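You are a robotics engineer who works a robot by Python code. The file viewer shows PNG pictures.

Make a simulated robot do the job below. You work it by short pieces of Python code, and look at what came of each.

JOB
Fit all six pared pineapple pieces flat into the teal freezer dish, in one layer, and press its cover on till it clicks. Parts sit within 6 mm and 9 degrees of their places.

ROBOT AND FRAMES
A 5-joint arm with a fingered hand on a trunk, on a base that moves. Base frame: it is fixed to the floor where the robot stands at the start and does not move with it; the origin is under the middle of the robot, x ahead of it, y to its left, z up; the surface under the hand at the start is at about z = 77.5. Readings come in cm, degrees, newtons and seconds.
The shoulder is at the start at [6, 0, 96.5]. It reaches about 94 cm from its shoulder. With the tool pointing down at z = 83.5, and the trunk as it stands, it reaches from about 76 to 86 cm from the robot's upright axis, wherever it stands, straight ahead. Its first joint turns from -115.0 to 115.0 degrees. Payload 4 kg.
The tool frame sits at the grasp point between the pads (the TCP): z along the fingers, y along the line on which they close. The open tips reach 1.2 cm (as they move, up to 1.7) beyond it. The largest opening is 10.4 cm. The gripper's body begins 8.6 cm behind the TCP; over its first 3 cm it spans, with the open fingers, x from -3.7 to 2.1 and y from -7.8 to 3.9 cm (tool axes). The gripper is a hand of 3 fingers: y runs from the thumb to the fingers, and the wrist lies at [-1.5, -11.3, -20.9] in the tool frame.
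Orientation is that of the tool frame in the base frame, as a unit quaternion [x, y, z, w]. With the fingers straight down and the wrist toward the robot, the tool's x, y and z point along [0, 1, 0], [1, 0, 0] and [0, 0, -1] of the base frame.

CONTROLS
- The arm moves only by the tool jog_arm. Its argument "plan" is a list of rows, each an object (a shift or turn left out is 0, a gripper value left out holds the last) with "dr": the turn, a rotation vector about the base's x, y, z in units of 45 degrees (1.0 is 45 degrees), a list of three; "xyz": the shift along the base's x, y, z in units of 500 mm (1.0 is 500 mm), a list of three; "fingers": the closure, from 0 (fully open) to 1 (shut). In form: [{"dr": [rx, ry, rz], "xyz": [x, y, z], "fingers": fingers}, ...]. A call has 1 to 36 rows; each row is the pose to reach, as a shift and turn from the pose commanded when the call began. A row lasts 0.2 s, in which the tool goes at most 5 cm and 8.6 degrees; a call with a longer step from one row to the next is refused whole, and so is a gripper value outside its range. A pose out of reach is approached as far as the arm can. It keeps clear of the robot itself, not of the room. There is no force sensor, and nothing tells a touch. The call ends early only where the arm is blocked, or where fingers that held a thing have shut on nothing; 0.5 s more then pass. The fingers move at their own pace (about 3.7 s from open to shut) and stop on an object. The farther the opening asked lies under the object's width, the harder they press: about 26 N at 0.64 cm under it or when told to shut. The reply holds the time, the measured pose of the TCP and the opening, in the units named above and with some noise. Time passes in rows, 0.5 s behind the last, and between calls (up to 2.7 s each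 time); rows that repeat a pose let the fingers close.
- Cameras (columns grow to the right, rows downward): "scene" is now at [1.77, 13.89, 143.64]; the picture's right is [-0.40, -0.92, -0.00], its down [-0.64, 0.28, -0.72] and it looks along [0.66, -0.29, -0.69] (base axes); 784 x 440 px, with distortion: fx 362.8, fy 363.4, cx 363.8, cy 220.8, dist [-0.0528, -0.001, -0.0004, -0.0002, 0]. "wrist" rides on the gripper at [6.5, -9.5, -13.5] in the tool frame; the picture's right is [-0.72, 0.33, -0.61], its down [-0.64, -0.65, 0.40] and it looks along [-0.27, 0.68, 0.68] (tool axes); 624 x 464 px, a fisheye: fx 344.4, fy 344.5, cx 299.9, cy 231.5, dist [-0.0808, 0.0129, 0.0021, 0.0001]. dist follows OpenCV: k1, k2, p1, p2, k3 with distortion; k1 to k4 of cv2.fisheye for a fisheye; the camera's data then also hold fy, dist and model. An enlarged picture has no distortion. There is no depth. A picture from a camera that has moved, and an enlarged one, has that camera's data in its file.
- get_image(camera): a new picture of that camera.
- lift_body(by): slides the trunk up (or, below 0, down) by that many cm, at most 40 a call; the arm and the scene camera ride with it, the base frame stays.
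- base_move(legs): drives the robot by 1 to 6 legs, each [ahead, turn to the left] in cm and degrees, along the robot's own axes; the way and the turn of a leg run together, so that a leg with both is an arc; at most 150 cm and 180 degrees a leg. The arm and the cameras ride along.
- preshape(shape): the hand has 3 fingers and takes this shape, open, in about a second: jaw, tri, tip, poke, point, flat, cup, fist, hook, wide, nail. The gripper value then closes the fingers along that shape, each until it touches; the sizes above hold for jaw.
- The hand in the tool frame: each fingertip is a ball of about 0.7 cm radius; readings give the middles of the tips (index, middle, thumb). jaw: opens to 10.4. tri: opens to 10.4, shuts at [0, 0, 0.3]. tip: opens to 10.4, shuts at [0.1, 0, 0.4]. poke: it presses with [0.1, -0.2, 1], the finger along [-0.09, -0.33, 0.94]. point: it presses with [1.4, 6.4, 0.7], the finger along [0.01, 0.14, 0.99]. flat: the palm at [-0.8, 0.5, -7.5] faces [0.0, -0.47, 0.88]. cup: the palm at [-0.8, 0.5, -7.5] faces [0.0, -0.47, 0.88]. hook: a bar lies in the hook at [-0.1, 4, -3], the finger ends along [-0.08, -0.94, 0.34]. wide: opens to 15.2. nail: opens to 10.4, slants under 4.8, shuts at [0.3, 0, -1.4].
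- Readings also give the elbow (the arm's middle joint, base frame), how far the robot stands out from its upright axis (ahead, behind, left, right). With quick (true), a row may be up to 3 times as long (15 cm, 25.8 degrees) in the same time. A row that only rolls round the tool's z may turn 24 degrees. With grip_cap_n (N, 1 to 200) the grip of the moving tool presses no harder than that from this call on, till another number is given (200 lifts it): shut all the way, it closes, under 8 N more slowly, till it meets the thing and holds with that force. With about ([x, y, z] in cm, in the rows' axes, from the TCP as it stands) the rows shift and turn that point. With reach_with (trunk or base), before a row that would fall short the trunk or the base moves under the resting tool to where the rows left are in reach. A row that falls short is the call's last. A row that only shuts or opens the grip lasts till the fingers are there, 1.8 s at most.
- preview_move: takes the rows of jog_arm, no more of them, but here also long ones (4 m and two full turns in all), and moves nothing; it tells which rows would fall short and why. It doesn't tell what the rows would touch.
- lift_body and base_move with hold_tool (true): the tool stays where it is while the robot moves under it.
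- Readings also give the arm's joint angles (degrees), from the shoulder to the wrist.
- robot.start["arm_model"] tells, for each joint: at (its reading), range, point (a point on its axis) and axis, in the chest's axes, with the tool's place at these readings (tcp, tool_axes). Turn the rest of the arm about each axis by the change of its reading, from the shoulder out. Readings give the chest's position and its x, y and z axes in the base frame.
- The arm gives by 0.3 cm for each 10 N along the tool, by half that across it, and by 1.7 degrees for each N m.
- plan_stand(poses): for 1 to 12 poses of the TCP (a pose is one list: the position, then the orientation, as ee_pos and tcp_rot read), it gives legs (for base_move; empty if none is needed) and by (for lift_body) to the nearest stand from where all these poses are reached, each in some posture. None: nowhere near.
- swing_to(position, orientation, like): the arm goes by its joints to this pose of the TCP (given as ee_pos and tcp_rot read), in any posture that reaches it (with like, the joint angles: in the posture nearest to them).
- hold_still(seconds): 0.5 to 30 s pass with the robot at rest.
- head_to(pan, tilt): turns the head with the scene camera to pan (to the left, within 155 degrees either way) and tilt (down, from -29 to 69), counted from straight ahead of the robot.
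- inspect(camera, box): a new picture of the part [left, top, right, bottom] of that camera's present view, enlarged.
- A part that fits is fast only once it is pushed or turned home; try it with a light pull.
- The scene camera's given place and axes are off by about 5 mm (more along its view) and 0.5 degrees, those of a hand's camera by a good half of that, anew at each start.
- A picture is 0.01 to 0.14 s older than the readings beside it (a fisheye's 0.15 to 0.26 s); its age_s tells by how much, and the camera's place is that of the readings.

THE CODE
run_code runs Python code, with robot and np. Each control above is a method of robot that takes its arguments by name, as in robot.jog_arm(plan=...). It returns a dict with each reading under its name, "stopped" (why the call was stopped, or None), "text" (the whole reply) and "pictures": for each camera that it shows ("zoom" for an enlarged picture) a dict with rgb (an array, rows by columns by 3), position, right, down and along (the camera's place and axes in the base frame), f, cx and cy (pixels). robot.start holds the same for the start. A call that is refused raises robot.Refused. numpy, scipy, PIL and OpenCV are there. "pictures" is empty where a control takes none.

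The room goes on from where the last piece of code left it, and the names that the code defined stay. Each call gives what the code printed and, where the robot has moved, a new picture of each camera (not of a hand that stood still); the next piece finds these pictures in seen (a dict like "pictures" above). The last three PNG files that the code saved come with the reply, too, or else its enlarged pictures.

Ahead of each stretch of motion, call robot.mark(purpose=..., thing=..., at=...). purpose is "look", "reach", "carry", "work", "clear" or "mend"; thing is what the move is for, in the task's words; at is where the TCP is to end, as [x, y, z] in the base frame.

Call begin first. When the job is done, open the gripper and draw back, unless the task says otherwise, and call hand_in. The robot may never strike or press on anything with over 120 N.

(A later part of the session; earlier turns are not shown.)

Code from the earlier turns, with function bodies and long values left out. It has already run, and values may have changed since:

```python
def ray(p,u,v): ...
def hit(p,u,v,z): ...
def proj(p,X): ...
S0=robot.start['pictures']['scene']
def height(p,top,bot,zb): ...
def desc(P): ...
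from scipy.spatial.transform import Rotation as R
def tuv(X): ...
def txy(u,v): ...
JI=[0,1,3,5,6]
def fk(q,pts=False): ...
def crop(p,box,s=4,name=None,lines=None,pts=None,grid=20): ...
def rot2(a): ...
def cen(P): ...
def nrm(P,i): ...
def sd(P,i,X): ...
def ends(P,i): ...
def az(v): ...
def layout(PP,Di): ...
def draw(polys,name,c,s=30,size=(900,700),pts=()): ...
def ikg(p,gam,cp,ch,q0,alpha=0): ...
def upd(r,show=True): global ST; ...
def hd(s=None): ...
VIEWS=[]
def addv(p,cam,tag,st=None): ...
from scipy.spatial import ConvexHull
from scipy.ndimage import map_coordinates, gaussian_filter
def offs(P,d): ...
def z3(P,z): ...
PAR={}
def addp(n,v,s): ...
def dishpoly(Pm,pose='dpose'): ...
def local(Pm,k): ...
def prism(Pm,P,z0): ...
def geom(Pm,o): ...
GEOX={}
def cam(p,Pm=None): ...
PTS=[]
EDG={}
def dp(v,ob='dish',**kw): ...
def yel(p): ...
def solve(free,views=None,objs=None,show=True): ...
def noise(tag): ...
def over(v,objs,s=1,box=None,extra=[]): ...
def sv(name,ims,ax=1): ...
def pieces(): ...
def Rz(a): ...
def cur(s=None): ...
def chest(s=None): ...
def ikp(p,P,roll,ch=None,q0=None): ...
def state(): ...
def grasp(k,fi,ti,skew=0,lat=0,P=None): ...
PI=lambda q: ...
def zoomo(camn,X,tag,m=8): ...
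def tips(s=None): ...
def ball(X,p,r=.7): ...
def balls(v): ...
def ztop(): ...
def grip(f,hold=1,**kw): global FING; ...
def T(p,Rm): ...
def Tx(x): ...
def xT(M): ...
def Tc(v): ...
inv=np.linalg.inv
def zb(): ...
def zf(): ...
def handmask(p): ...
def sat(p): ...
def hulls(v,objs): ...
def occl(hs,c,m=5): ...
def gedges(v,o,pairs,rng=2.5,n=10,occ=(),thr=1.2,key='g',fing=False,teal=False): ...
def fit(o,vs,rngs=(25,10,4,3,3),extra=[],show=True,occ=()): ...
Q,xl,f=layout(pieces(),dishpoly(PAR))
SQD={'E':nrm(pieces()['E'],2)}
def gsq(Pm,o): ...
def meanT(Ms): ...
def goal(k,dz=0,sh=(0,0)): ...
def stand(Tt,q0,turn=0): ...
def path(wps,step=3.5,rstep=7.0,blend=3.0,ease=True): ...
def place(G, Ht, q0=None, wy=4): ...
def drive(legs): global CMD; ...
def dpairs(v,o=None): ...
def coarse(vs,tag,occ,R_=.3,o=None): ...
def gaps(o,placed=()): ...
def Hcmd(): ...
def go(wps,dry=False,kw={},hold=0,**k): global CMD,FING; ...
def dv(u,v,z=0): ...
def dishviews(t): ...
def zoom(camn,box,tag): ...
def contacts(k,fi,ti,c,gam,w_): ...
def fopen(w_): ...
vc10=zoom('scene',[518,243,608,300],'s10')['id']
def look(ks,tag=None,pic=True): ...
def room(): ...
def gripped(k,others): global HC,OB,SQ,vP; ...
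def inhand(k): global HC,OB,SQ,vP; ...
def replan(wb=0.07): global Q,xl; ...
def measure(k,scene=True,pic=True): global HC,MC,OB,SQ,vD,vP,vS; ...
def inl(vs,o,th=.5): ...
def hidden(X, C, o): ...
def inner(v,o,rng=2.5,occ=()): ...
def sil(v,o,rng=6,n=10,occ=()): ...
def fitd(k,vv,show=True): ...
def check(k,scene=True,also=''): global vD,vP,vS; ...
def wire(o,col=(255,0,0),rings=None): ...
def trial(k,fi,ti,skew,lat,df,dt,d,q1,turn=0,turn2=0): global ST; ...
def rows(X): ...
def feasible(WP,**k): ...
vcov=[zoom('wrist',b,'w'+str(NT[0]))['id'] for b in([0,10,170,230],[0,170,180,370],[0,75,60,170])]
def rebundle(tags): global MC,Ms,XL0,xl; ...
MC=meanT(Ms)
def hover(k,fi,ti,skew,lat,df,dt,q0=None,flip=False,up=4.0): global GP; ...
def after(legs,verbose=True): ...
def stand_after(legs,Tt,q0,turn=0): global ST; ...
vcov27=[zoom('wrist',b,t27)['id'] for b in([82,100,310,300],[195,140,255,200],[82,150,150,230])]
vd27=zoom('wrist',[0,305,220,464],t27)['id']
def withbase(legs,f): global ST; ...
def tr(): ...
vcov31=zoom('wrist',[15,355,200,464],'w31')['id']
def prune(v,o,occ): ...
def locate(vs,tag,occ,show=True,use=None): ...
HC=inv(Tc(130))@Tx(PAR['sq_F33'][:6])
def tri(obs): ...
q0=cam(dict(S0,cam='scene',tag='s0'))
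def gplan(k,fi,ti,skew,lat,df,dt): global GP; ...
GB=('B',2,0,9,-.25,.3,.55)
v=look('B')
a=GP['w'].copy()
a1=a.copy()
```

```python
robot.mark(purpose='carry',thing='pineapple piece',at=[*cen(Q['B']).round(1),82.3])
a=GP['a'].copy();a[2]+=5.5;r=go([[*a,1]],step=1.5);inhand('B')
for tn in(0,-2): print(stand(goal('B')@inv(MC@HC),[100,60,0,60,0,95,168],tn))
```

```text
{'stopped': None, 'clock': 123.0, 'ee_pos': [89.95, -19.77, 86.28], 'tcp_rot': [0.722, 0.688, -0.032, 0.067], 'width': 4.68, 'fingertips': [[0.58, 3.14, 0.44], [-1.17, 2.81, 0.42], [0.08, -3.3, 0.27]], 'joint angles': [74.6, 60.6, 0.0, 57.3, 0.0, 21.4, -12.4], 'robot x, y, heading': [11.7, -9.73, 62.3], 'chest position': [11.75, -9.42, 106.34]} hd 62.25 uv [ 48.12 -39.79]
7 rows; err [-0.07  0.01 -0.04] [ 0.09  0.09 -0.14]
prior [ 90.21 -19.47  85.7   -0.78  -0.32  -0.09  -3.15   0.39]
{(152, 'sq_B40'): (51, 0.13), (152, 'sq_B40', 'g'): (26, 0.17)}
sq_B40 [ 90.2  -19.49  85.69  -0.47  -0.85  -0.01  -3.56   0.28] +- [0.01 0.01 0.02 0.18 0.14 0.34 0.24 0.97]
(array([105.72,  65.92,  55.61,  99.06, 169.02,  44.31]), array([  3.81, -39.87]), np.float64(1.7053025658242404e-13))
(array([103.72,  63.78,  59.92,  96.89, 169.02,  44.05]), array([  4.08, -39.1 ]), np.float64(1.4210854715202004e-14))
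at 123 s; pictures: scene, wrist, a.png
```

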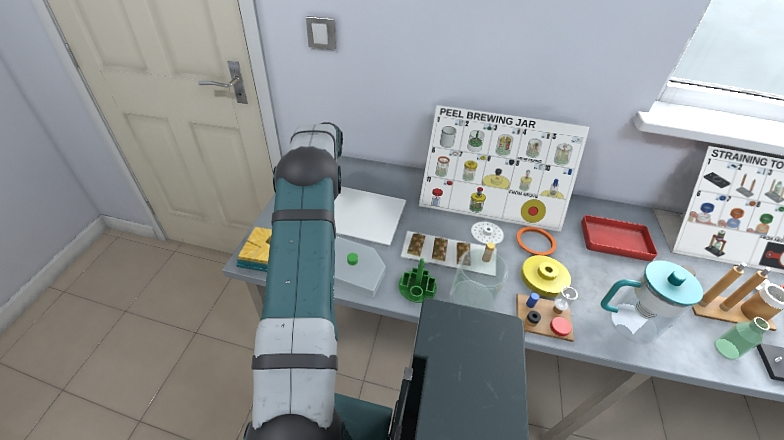

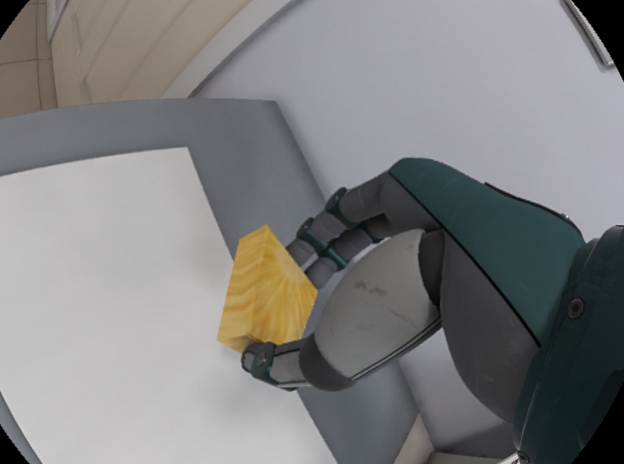

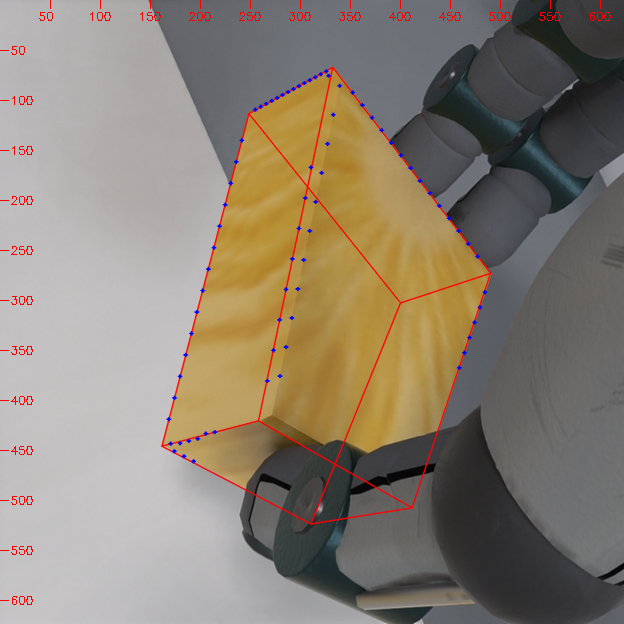

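```python
drive([[44.15,-1]]);a=state();print(stand(goal('B')@inv(MC@HC),[100,60,0,60,0,95,168]))
w=place(goal('B',3.3,(0,0)),MC@HC,[100,60,0,60,0,95,168])
WP=[[*(a[:2]+.72*(w[:2]-a[:2])),88.5,*(a[3:]+.42*(w[3:]-a[3:])),1],[w[0],w[1],87.5,w[3]-3,w[4]-7,1],[*w,1]]
if feasible(WP,rstep=8.3,step=2.8): r=go(WP,rstep=8.3,step=2.8,hold=1);measure('B',scene=False)
```

```text
{'stopped': None, 'clock': 125.9, 'ee_pos': [111.07, 18.48, 86.09], 'tcp_rot': [0.727, 0.683, -0.033, 0.066], 'width': 4.59, 'fingertips': [[0.58, 3.14, 0.44], [-1.13, 2.88, 0.37], [-0.04, -3.3, 0.29]], 'joint angles': [74.6, 60.6, 0.0, 57.3, 0.0, 21.4, -12.4], 'robot x, y, heading': [32.78, 29.86, 61.4], 'chest position': [33.0, 30.01, 106.44]} hd 61.41 uv [  3.33 -39.43]
(array([104.89,  64.85,  57.94,  97.8 , 169.02,  -0.63]), array([  3.96, -39.43]), np.float64(3.774758283725532e-14))
place q [105.64  61.87  57.98 100.72 168.07] rot left [ 0.44 -0.43 -0.04] pos left [0. 0. 0.]
every row is in reach
Traceback (most recent call last):
  File "code67", line 5, in <module>
    if feasible(WP,rstep=8.3,step=2.8): r=go(WP,rstep=8.3,step=2.8,hold=1);measure('B',scene=False)
                                          ~~^^^^^^^^^^^^^^^^^^^^^^^^^^^^^^
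  File "code30", line 7, in go
    r=upd(robot.jog_arm(plan=pl,**kw));FING=X[-1,5];CMD=c if r['stopped'] is None else None
          ~~~~~~~~~~~~~^^^^^^^^^^^^^^
Refused: row 9 steps farther than a row can; nothing moved
at 126 s; pictures: scene, wrist
```

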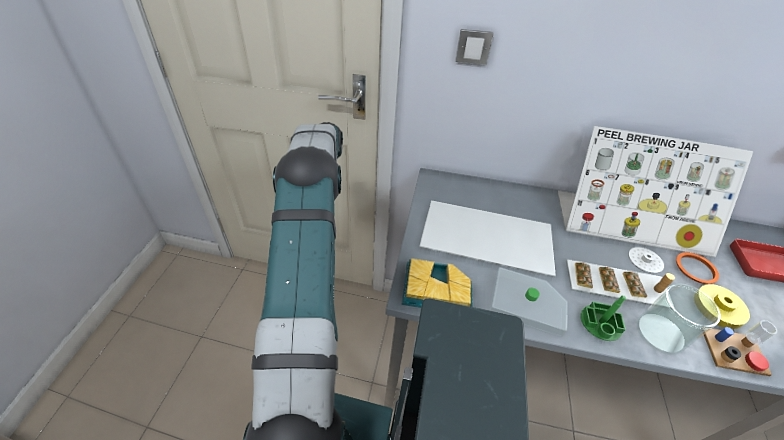

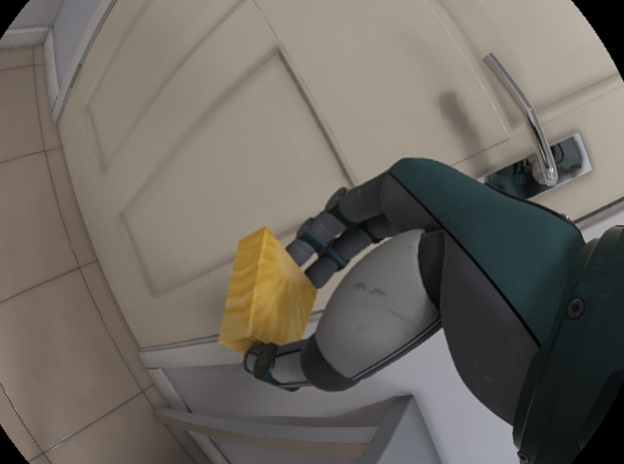

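```python
inhand('B');noise('s41');vc41=zoom('scene',[486,262,575,335],'s41')['id'];vd41=zoom('scene',[398,253,478,312],'s41')['id']
def steps(WP,**k):
    pl=rows(path(WP,**k))[0];Rs=R.from_rotvec(np.array([[0,0,0]]+[x['dr'] for x in pl])*45,degrees=True);X=np.array([[0,0,0]]+[x['xyz'] for x in pl])*50
    return len(pl),np.degrees((Rs[1:]*Rs[:-1].inv()).magnitude()).round(1),np.linalg.norm(np.diff(np.array([[0,0,0]]+[x['dr'] for x in pl])*45,axis=0),axis=1).round(1),np.linalg.norm(np.diff(X,axis=0),axis=1).max()
print(steps(WP,rstep=8.3,step=2.8));print(steps(WP,rstep=7.7,step=2.5))
```

```text
prior [111.09  18.78  85.7   -1.32  -0.84   0.14  -3.56   0.28]
{(153, 'sq_B41'): (49, 0.16), (153, 'sq_B41', 'g'): (26, 0.04)}
sq_B41 [111.07  18.73  85.71  -0.19  -1.     0.21  -3.91   0.15] +- [0.01 0.01 0.02 0.22 0.14 0.37 0.24 0.96]
(30, array([4.6, 8.1, 8.2, 8.3, 8.4, 8.4, 8.5, 8.6, 8.7, 8.8, 8.9, 8.9, 8.7, 8.4, 8.3, 8.3, 8.2, 8.2, 8.2, 8.1, 8.1, 8. , 8. , 8. , 8. , 8. , 7.3, 3.2,
       1.2, 0.1]), array([ 4.6,  8.1,  8.2,  8.3,  8.4,  8.4,  8.5,  8.6,  8.7,  8.8,  8.9,  9. ,  8.8,  8.4,  8.4,  8.4,  8.4,  8.5,  8.6,  8.7,  8.8,  9.1,  9.3,
        9.7, 10.2, 10.7, 10.5,  5. ,  1.8,  0.2]), np.float64(2.5706979972078603))
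(32, array([4.3, 7.5, 7.6, 7.7, 7.8, 7.9, 7.9, 8. , 8.1, 8.2, 8.2, 8.3, 8.4, 8.1, 7.8, 7.8, 7.7, 7.7, 7.7, 7.6, 7.6, 7.6, 7.5, 7.5, 7.5, 7.5, 7.4, 7.4,
       6.5, 2.9, 1. , 0.1]), array([ 4.3,  7.5,  7.6,  7.7,  7.8,  7.9,  7.9,  8. ,  8.1,  8.2,  8.3,  8.3,  8.4,  8.1,  7.9,  7.9,  7.9,  7.9,  7.9,  8. ,  8. ,  8.2,  8.3,
        8.6,  8.8,  9.2,  9.6, 10.1,  9.5,  4.5,  1.6,  0.2]), np.float64(2.3990764148244166))
at 126 s; pictures: a.png
```

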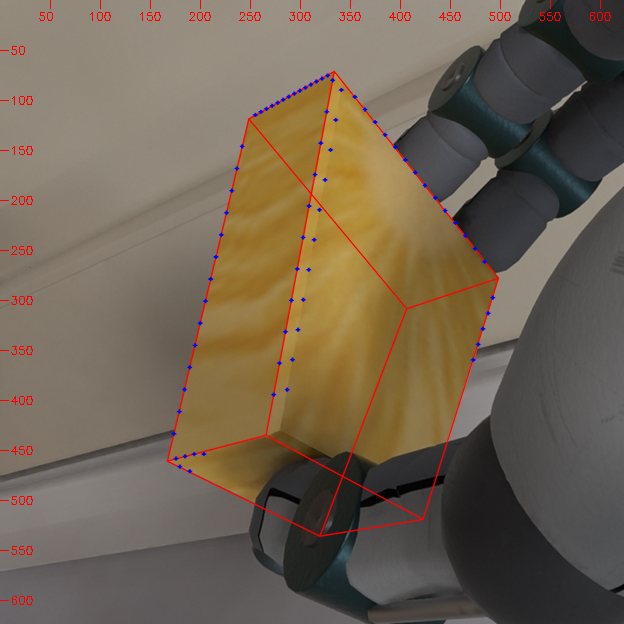

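```python
w=place(goal('B',3.3,(0,0)),MC@HC,[100,60,0,60,0,95,168])
WP=[[*(a[:2]+.72*(w[:2]-a[:2])),88.5,*(a[3:]+.42*(w[3:]-a[3:])),1],[w[0],w[1],87.5,w[3]-3,w[4]-7,1],[*w,1]]
if feasible(WP,rstep=7.7,step=2.5): r=go(WP,rstep=7.7,step=2.5,hold=1);measure('B',scene=False)
```

```text
place q [105.57  61.98  57.82 100.82 169.6 ] rot left [-0.14  0.14  0.01] pos left [-0. -0. -0.]
every row is in reach
{'stopped': None, 'clock': 132.6, 'ee_pos': [72.51, -1.54, 84.5], 'tcp_rot': [-0.455, 0.888, 0.054, 0.042], 'width': 4.54, 'fingertips': [[0.55, 3.05, 0.4], [-1.08, 2.87, 0.41], [-0.04, -3.3, 0.29]], 'joint angles': [105.7, 62.0, 0.0, 57.5, 0.0, 101.3, 169.2], 'robot x, y, heading': [32.77, 29.85, 61.4], 'chest position': [32.98, 29.98, 106.44]} hd 61.43 uv [  3.37 -39.43]
33 rows; err [ 0.03 -0.09  0.08] [ 0.4  -0.06  0.29]
inliers [357, 359, 140, 93] nw42 [-0.19 -0.08 -0.   -0.06 -0.02 -0.05]
prior [ 72.02  -1.75  84.05 147.52   0.14   0.1   -3.91   0.15]
{(156, 'sq_B42'): (20, 0.08), (156, 'sq_B42', 'g'): (54, 0.05)}
sq_B42 [ 72.    -1.78  84.01 147.09   0.83  -0.19  -4.12   0.24] +- [0.01 0.02 0.02 0.15 0.15 0.26 0.23 0.97]
goal [ 72.23  -1.65  80.59 147.32   0.     0.  ]
B gaps {'wall3': array([0.4 , 0.36]), 'F': array([0.16, 0.15]), 'D': array([-0.05, -0.03]), 'E': array([0.35, 0.42])} bottom over floor [3.39 3.44 3.46 3.4 ]
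at 133 s; pictures: scene, wrist, a.png
```

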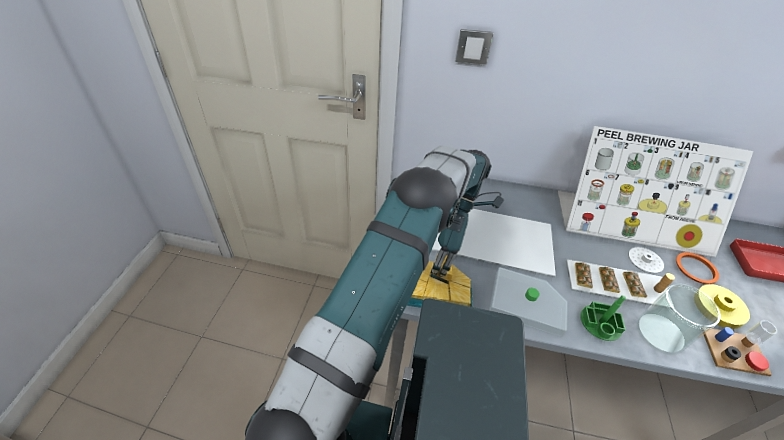

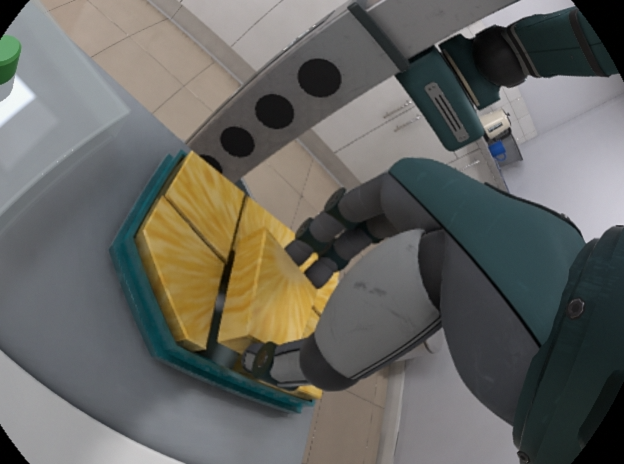

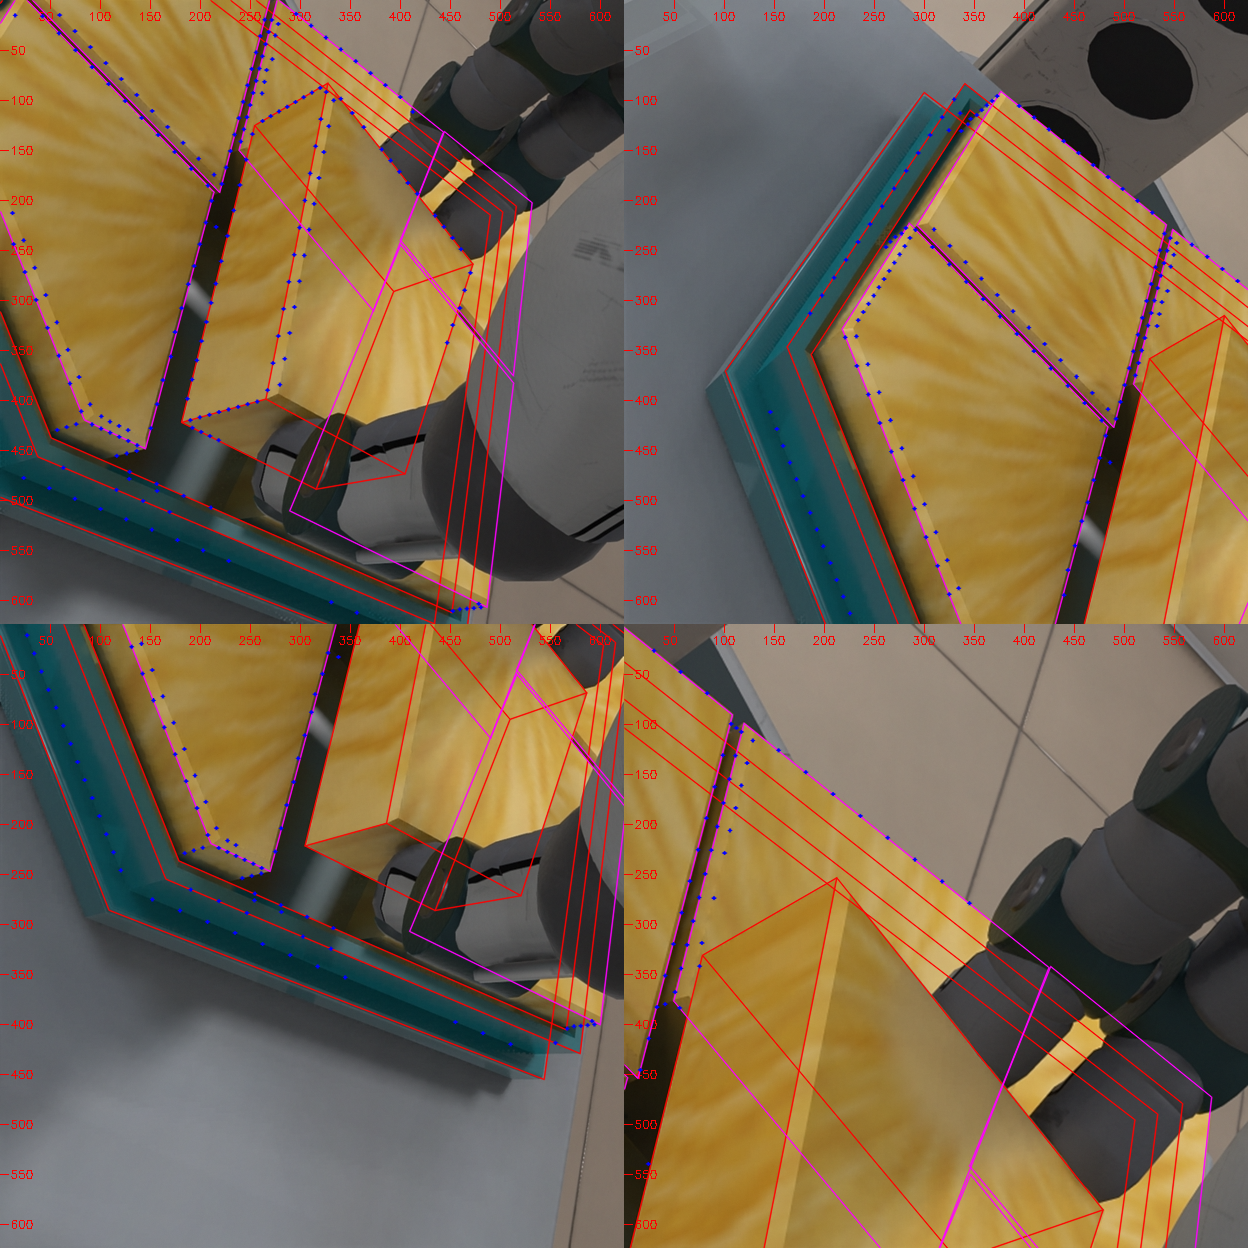

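```python
H=Hcmd();w1=place(goal('B',2.9,(0,.03)),H);w2=place(goal('B',2.2,(0,.02)),H);w=place(goal('B',1.6,(0,0)),H)
r=go([[*w1,1],[*w2,1],[*w,1]],step=.45,blend=.2,hold=1)
measure('B',scene=False)
```

```text
place q [105.25  62.26  58.03  99.89 169.8 ] rot left [ 0.43 -0.42 -0.04] pos left [0. 0. 0.]
place q [105.25  62.92  57.96  99.31 169.79] rot left [ 0.43 -0.42 -0.04] pos left [0. 0. 0.]
place q [105.26  63.47  57.91  98.79 169.78] rot left [ 0.44 -0.43 -0.04] pos left [0. 0. 0.]
{'stopped': None, 'clock': 134.3, 'ee_pos': [72.69, -1.43, 82.84], 'tcp_rot': [-0.454, 0.889, 0.05, 0.04], 'width': 4.57, 'fingertips': [[0.55, 3.05, 0.4], [-1.05, 2.9, 0.41], [-0.04, -3.3, 0.29]], 'joint angles': [105.3, 63.5, 0.0, 57.5, 0.0, 99.5, 169.7], 'robot x, y, heading': [32.77, 29.85, 61.4], 'chest position': [32.97, 29.98, 106.44]} hd 61.43 uv [  3.37 -39.44]
8 rows; err [-0.02 -0.11  0.24] [ 0.28  0.18 -0.06]
inliers [286, 288, 74, 289] nw43 [-0.02  0.07 -0.09  0.08 -0.07 -0.14]
prior [ 72.34  -1.57  82.2  147.06   0.38  -0.24  -4.12   0.24]
{(160, 'sq_B43'): (9, 0.14), (160, 'sq_B43', 'g'): (46, 0.05)}
sq_B43 [ 72.33  -1.58  82.21 146.99  -0.83   0.36  -4.3    0.03] +- [0.01 0.02 0.02 0.19 0.2  0.33 0.24 0.99]
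goal [ 72.23  -1.65  80.59 147.32   0.     0.  ]
B gaps {'wall3': array([0.18, 0.13]), 'F': array([0.29, 0.28]), 'D': array([0.19, 0.21]), 'E': array([0.05, 0.11])} bottom over floor [1.65 1.6  1.58 1.65]
at 134 s; pictures: scene, wrist, a.png
```

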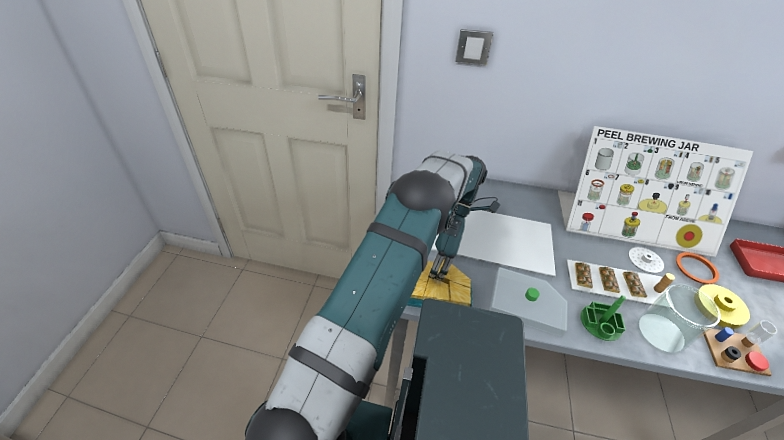

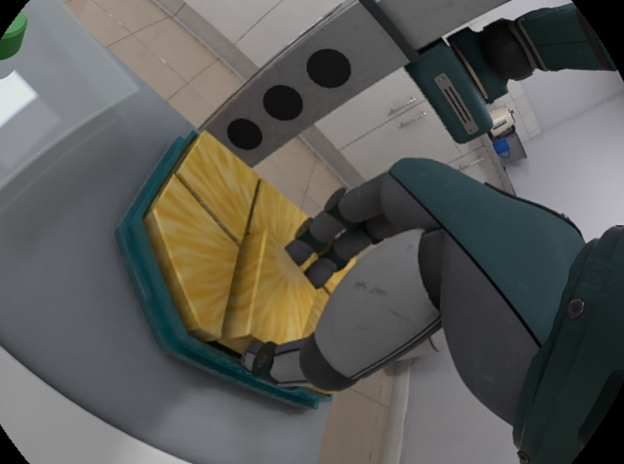

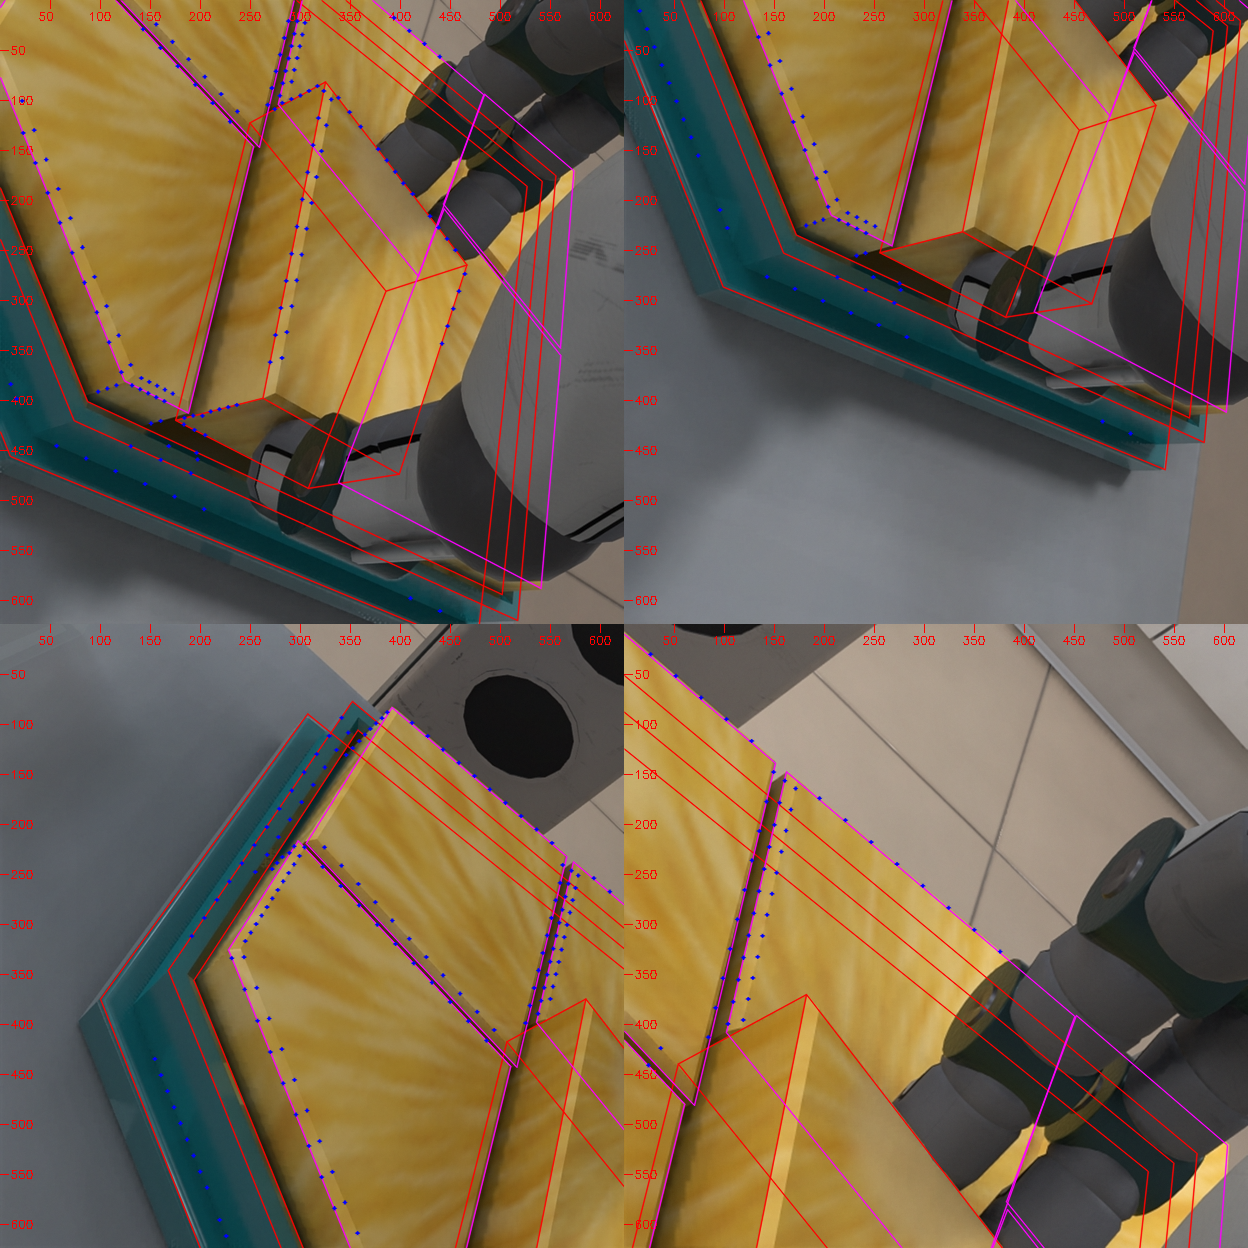

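```python
w=place(goal('B',1.2,(0,-.02)),Hcmd())
r=go([[*w,1]],step=.5,ease=False)
robot.mark(purpose='clear',thing='pineapple piece',at=[*w[:2].round(1),87.5])
r=grip(0.40,hold=0)
w[2]+=5.3;r=go([[*w,0.40]],step=2,hold=1)
check('B',scene=False)
```

```text
place q [105.43  64.11  57.49  98.9  169.11] rot left [-0.29  0.28  0.02] pos left [-0. -0. -0.]
{'stopped': None, 'clock': 135.0, 'ee_pos': [72.57, -1.39, 82.37], 'tcp_rot': [-0.459, 0.886, 0.054, 0.044], 'width': 4.57, 'fingertips': [[0.55, 3.05, 0.4], [-1.05, 2.9, 0.41], [-0.04, -3.3, 0.29]], 'joint angles': [105.5, 63.9, 0.0, 57.5, 0.0, 99.4, 168.8], 'robot x, y, heading': [32.77, 29.85, 61.4], 'chest position': [32.98, 29.96, 106.44]} hd 61.43 uv [  3.38 -39.42]
2 rows; err [-0.03 -0.02  0.19] [0.35 0.01 0.26]
{'stopped': None, 'clock': 135.9, 'ee_pos': [72.57, -1.38, 82.36], 'tcp_rot': [-0.459, 0.886, 0.054, 0.043], 'width': 6.32, 'fingertips': [[0.72, 3.93, 0.35], [-1.25, 3.88, 0.43], [-0.01, -4.04, 0.27]], 'joint angles': [105.5, 63.9, 0.0, 57.4, 0.0, 99.4, 168.9], 'robot x, y, heading': [32.77, 29.85, 61.4], 'chest position': [32.97, 29.98, 106.44]} hd 61.43 uv [  3.37 -39.44]
{'stopped': None, 'clock': 137.4, 'ee_pos': [72.48, -1.34, 87.68], 'tcp_rot': [-0.459, 0.886, 0.054, 0.043], 'width': 6.35, 'fingertips': [[0.72, 3.93, 0.35], [-1.09, 3.89, 0.46], [-0.01, -4.04, 0.27]], 'joint angles': [105.5, 59.0, 0.0, 57.8, 0.0, 103.9, 168.9], 'robot x, y, heading': [32.77, 29.85, 61.4], 'chest position': [32.97, 29.99, 106.44]} hd 61.43 uv [  3.36 -39.44]
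7 rows; err [-0.12  0.03  0.2 ] [0.3  0.11 0.26]
inliers [550, 550, 202, 550] nw44 [-0.11 -0.03  0.03  0.07 -0.13  0.09]
B [46, 48, 59, 32, 45, 48, 46] [ 72.13  -1.62 146.96] off nominal [-0.13  0.   -0.57]
B gaps {'wall3': array([0.21, 0.18]), 'F': array([0.08, 0.03]), 'D': array([0.16, 0.09]), 'E': array([0.17, 0.23])} bottom over floor [0. 0. 0. 0.]
at 137 s; pictures: scene, wrist, a.png
```

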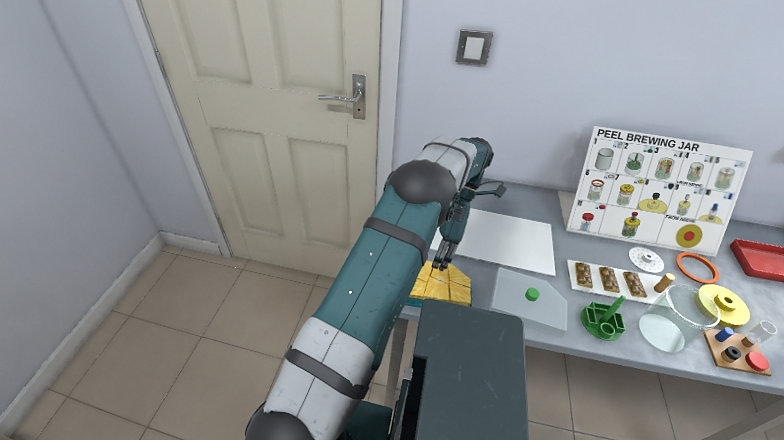

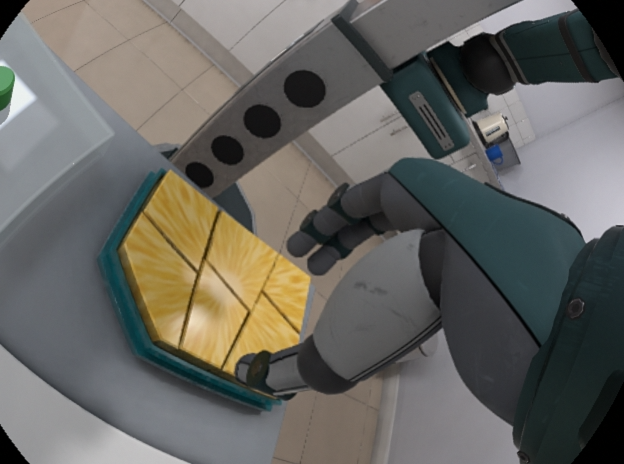

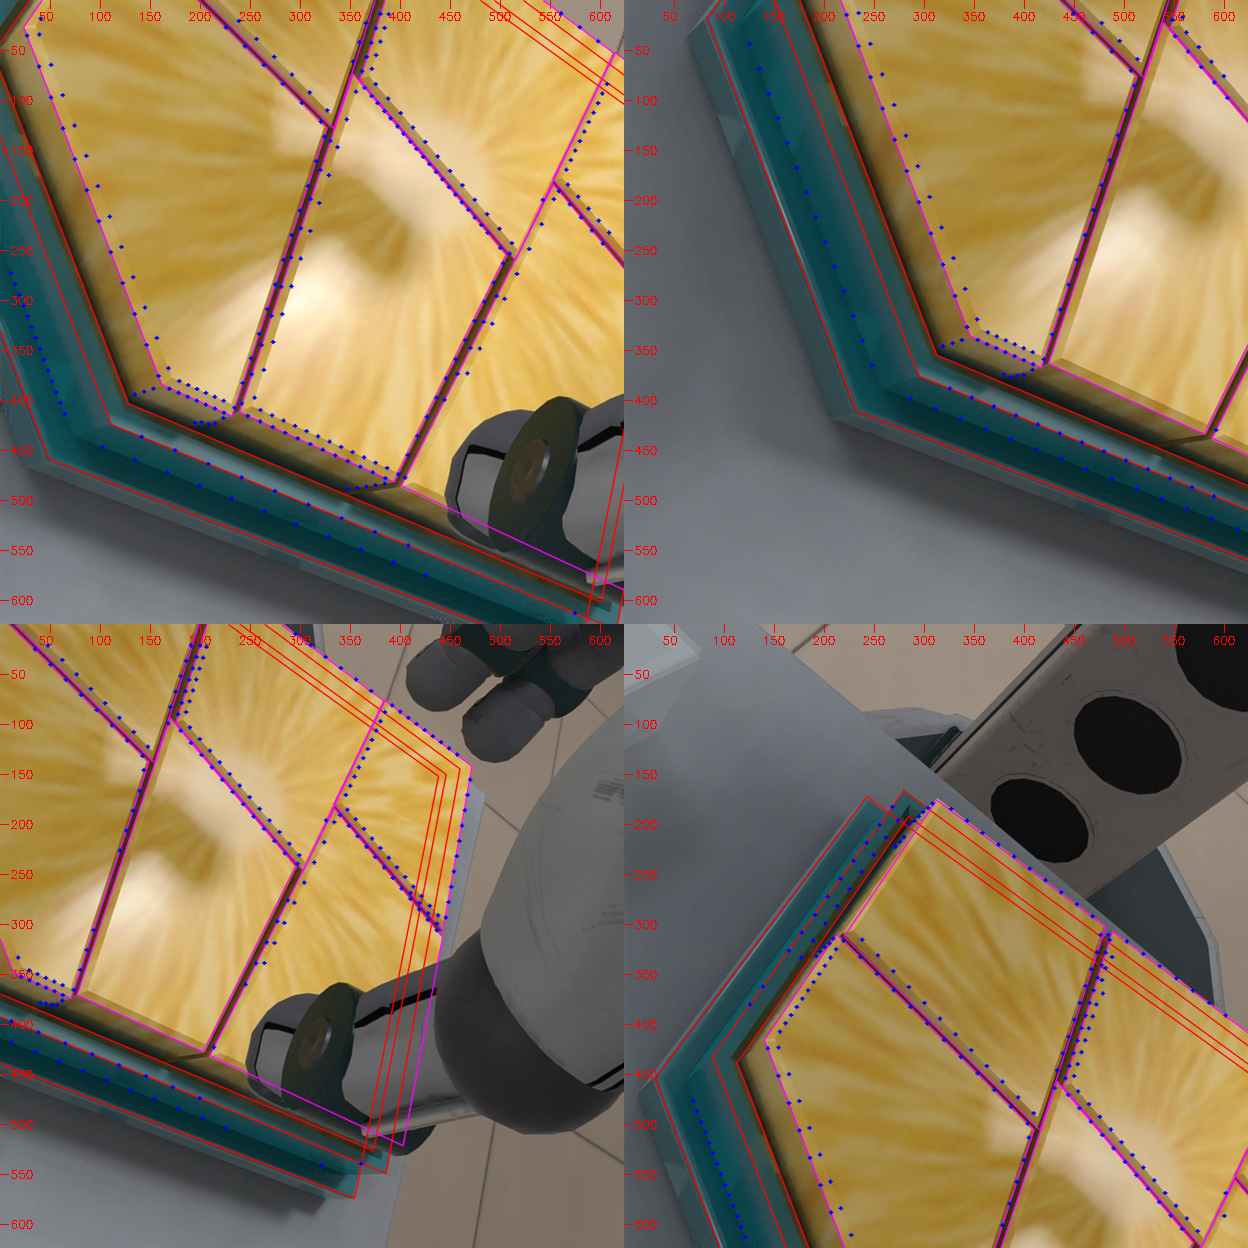

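```python
FIXED='EACDFB';NK=36
def gcov(Pm,o):
    W,L,a,b=Pm['dsz'];D=np.array([[0,0],[W,0],[W,a],[b,L],[0,L]]);co,h,ci,kx,ky,kr,kh,kc=Pm['cgeo'];D=D-[kx,ky];t=np.linspace(0,2*np.pi,NK,endpoint=False);Cc=np.c_[np.cos(t),np.sin(t)]
    G=np.vstack([z3(offs(D,co),0),z3(offs(D,co),-h),z3(offs(D,ci),-h),z3(Cc*(kr-kc),kh),z3(Cc*kr,kh-kc),z3(Cc*kr,0)]);x=Pm[o]
    return R.from_euler('zxy',x[3:6],degrees=True).apply(G)+x[:3]
GEOX['cov']=gcov
kt=tri([(cam(VIEWS[3]),409,129),(cam(VIEWS[vc10]),397,174),(cam(VIEWS[vcov27[1]]),367,287)]);print(kt)
Dl=np.array([[0,0],[15.05,0],[15.05,7.04],[10.54,11.05],[0,11.05]]);print('centroid',cen(Dl),Dl.mean(0))
addp('cgeo',[.82,3.1,.5,7.5,5.5,1.3,1.6,.2],[.2,.3,.001,2,2,.2,.3,.1]);addp('cov0',[*kt[:2],80.7,-127,0,0],[1,1,.5,5,.01,.01])
def cp_(v,o,**kw):
    for n,uv in kw.items(): PTS.append((v,o,'tb'.index(n[0])*5+int(n[1]),np.array(uv,float)))
cp_(3,'cov0',t4=(202,16),t3=(532,62),t2=(664,171),t1=(638,347),t0=(118,264),b1=(624,406),b0=(119,332))
cp_(vc10,'cov0',t4=(75,54),t0=(175,357),t1=(713,384),b0=(146,408),t2=(614,177))
cp_(vcov27[0],'cov0',t4=(84,272),t3=(346,125),t1=(614,301));cp_(vcov[1],'cov0',t0=(594,154))
locate([vd27],'w27',['Ed','Ad','Cd'],use='')
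solve(['cgeo','cov0'],objs=['cov0'])
def knob(v,o,rng=6):
    p=VIEWS[v];uv=proj(cam(p),geom(PAR,o));h=ConvexHull(uv[15:]).vertices+15;f=p['rgb'].astype(float);Y=gaussian_filter(f[...,1]-np.maximum(f[...,0],f[...,2]),.7);Hh,Ww=Y.shape;s=np.arange(-rng-4,rng+4.01,.25);out=[];mask=handmask(p)
    for i,j in zip(h,np.roll(h,-1)):
        e=uv[j]-uv[i];L=np.linalg.norm(e);nn=np.array([e[1],-e[0]])/L
        for t in([.5] if L<25 else[.25,.5,.75]):
            c=uv[i]+t*e
            if not(rng+5<c[0]<Ww-rng-6 and rng+5<c[1]<Hh-rng-6) or mask(c): continue
            y=map_coordinates(Y,(c+s[:,None]*nn).T[::-1],order=1);g=-np.gradient(gaussian_filter(y,2));ok=np.zeros(len(s),bool);ok[16:-16]=(y[:-32]>14)&(y[32:]<8);g*=ok;m=g.argmax()
            if g[m]>.4: out.append((i,j,*(c+s[m]*nn)))
    if out: EDG[(v,o,'k')]=np.array(out)
    else: EDG.pop((v,o,'k'),None)
CV=[3,7,vc10,vc41,vcov27[1],vcov[2]]
for rng in(20,6,3):
    for v in CV: knob(v,'cov0',rng)
    solve(['cgeo','cov0','ns10','ns41'],objs=['cov0'],show=rng==3)
wire1=wire
def wire(o,col=(255,0,0),rings=None):
    if o.startswith('cov'):
        G=geom(PAR,o);return [(G[r*5+i],G[r*5+(i+1)%5],(255,120,0)) for r in(0,1) for i in range(5)]+[(G[15+i],G[15+(i+1)%NK],(255,120,0)) for i in range(NK)]
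    return wire1(o,col,rings)
sv('a.png',[over(v,['cov0']) for v in(3,vc10,vc41)],0);sv('b.png',[over(v,['cov0']) for v in vcov27]);sv('c.png',[over(v,['cov0']) for v in(vcov[1],vcov[2],vcov31)])
```

```text
[ 60.25 -19.95  82.51]
centroid [7.18 5.28] [8.13 5.83]
inliers [115, 66, 66, 82] nw27 [ 0.06 -0.05 -0.09 -0.01 -0.02  0.03]
{(3, 'cov0', 3): (2, 1.37), (3, 'cov0', 6): (2, 5.4), (52, 'cov0', 0): (2, 2.36), (52, 'cov0', 5): (2, 1.58), (52, 'cov0', 2): (2, 1.7), (107, 'cov0', 4): (2, 0.84), (107, 'cov0', 1): (2, 0.87)}
cgeo [0.79 3.07 0.5  7.48 5.47 1.3  1.6  0.2 ] +- [0.01 0.05 0.   0.89 0.89 0.2  0.3  0.1 ]
cov0 [  60.26  -19.96   80.55 -126.41   -0.     -0.  ] +- [0.89 0.89 0.02 0.08 0.01 0.01]
{(3, 'cov0', 'k'): (44, 0.39), (7, 'cov0', 'k'): (38, 0.49), (52, 'cov0', 'k'): (44, 0.03), (154, 'cov0', 'k'): (42, 0.03), (108, 'cov0', 'k'): (44, 2.79), (91, 'cov0', 'k'): (66, 0.31), (3, 'cov0', 4): (2, 1.33), (3, 'cov0', 3): (2, 1.11), (3, 'cov0', 2): (2, 1.18), (3, 'cov0', 0): (2, 1.9), (3, 'cov0', 6): (2, 4.25), (3, 'cov0', 5): (2, 2.01), (52, 'cov0', 0): (2, 2.37), (52, 'cov0', 1): (2, 1.85), (107, 'cov0', 1): (2, 2.03), (90, 'cov0', 0): (2, 3.71)}
cgeo [0.81 3.04 0.5  7.55 5.6  1.4  2.02 0.41] +- [0.01 0.05 0.   0.01 0.02 0.   0.05 0.05]
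cov0 [  60.3   -20.02   80.66 -126.33    0.     -0.  ] +- [0.   0.   0.01 0.08 0.01 0.01]
ns10 [ 0.02  0.    0.01  0.   -0.03 -0.  ] +- [0.06 0.06 0.06 0.03 0.05 0.04]
ns41 [-0.  0.  0.  0. -0.  0.] +- [0.06 0.06 0.06 0.04 0.04 0.05]
at 137 s; pictures: a.png, b.png, c.png
```

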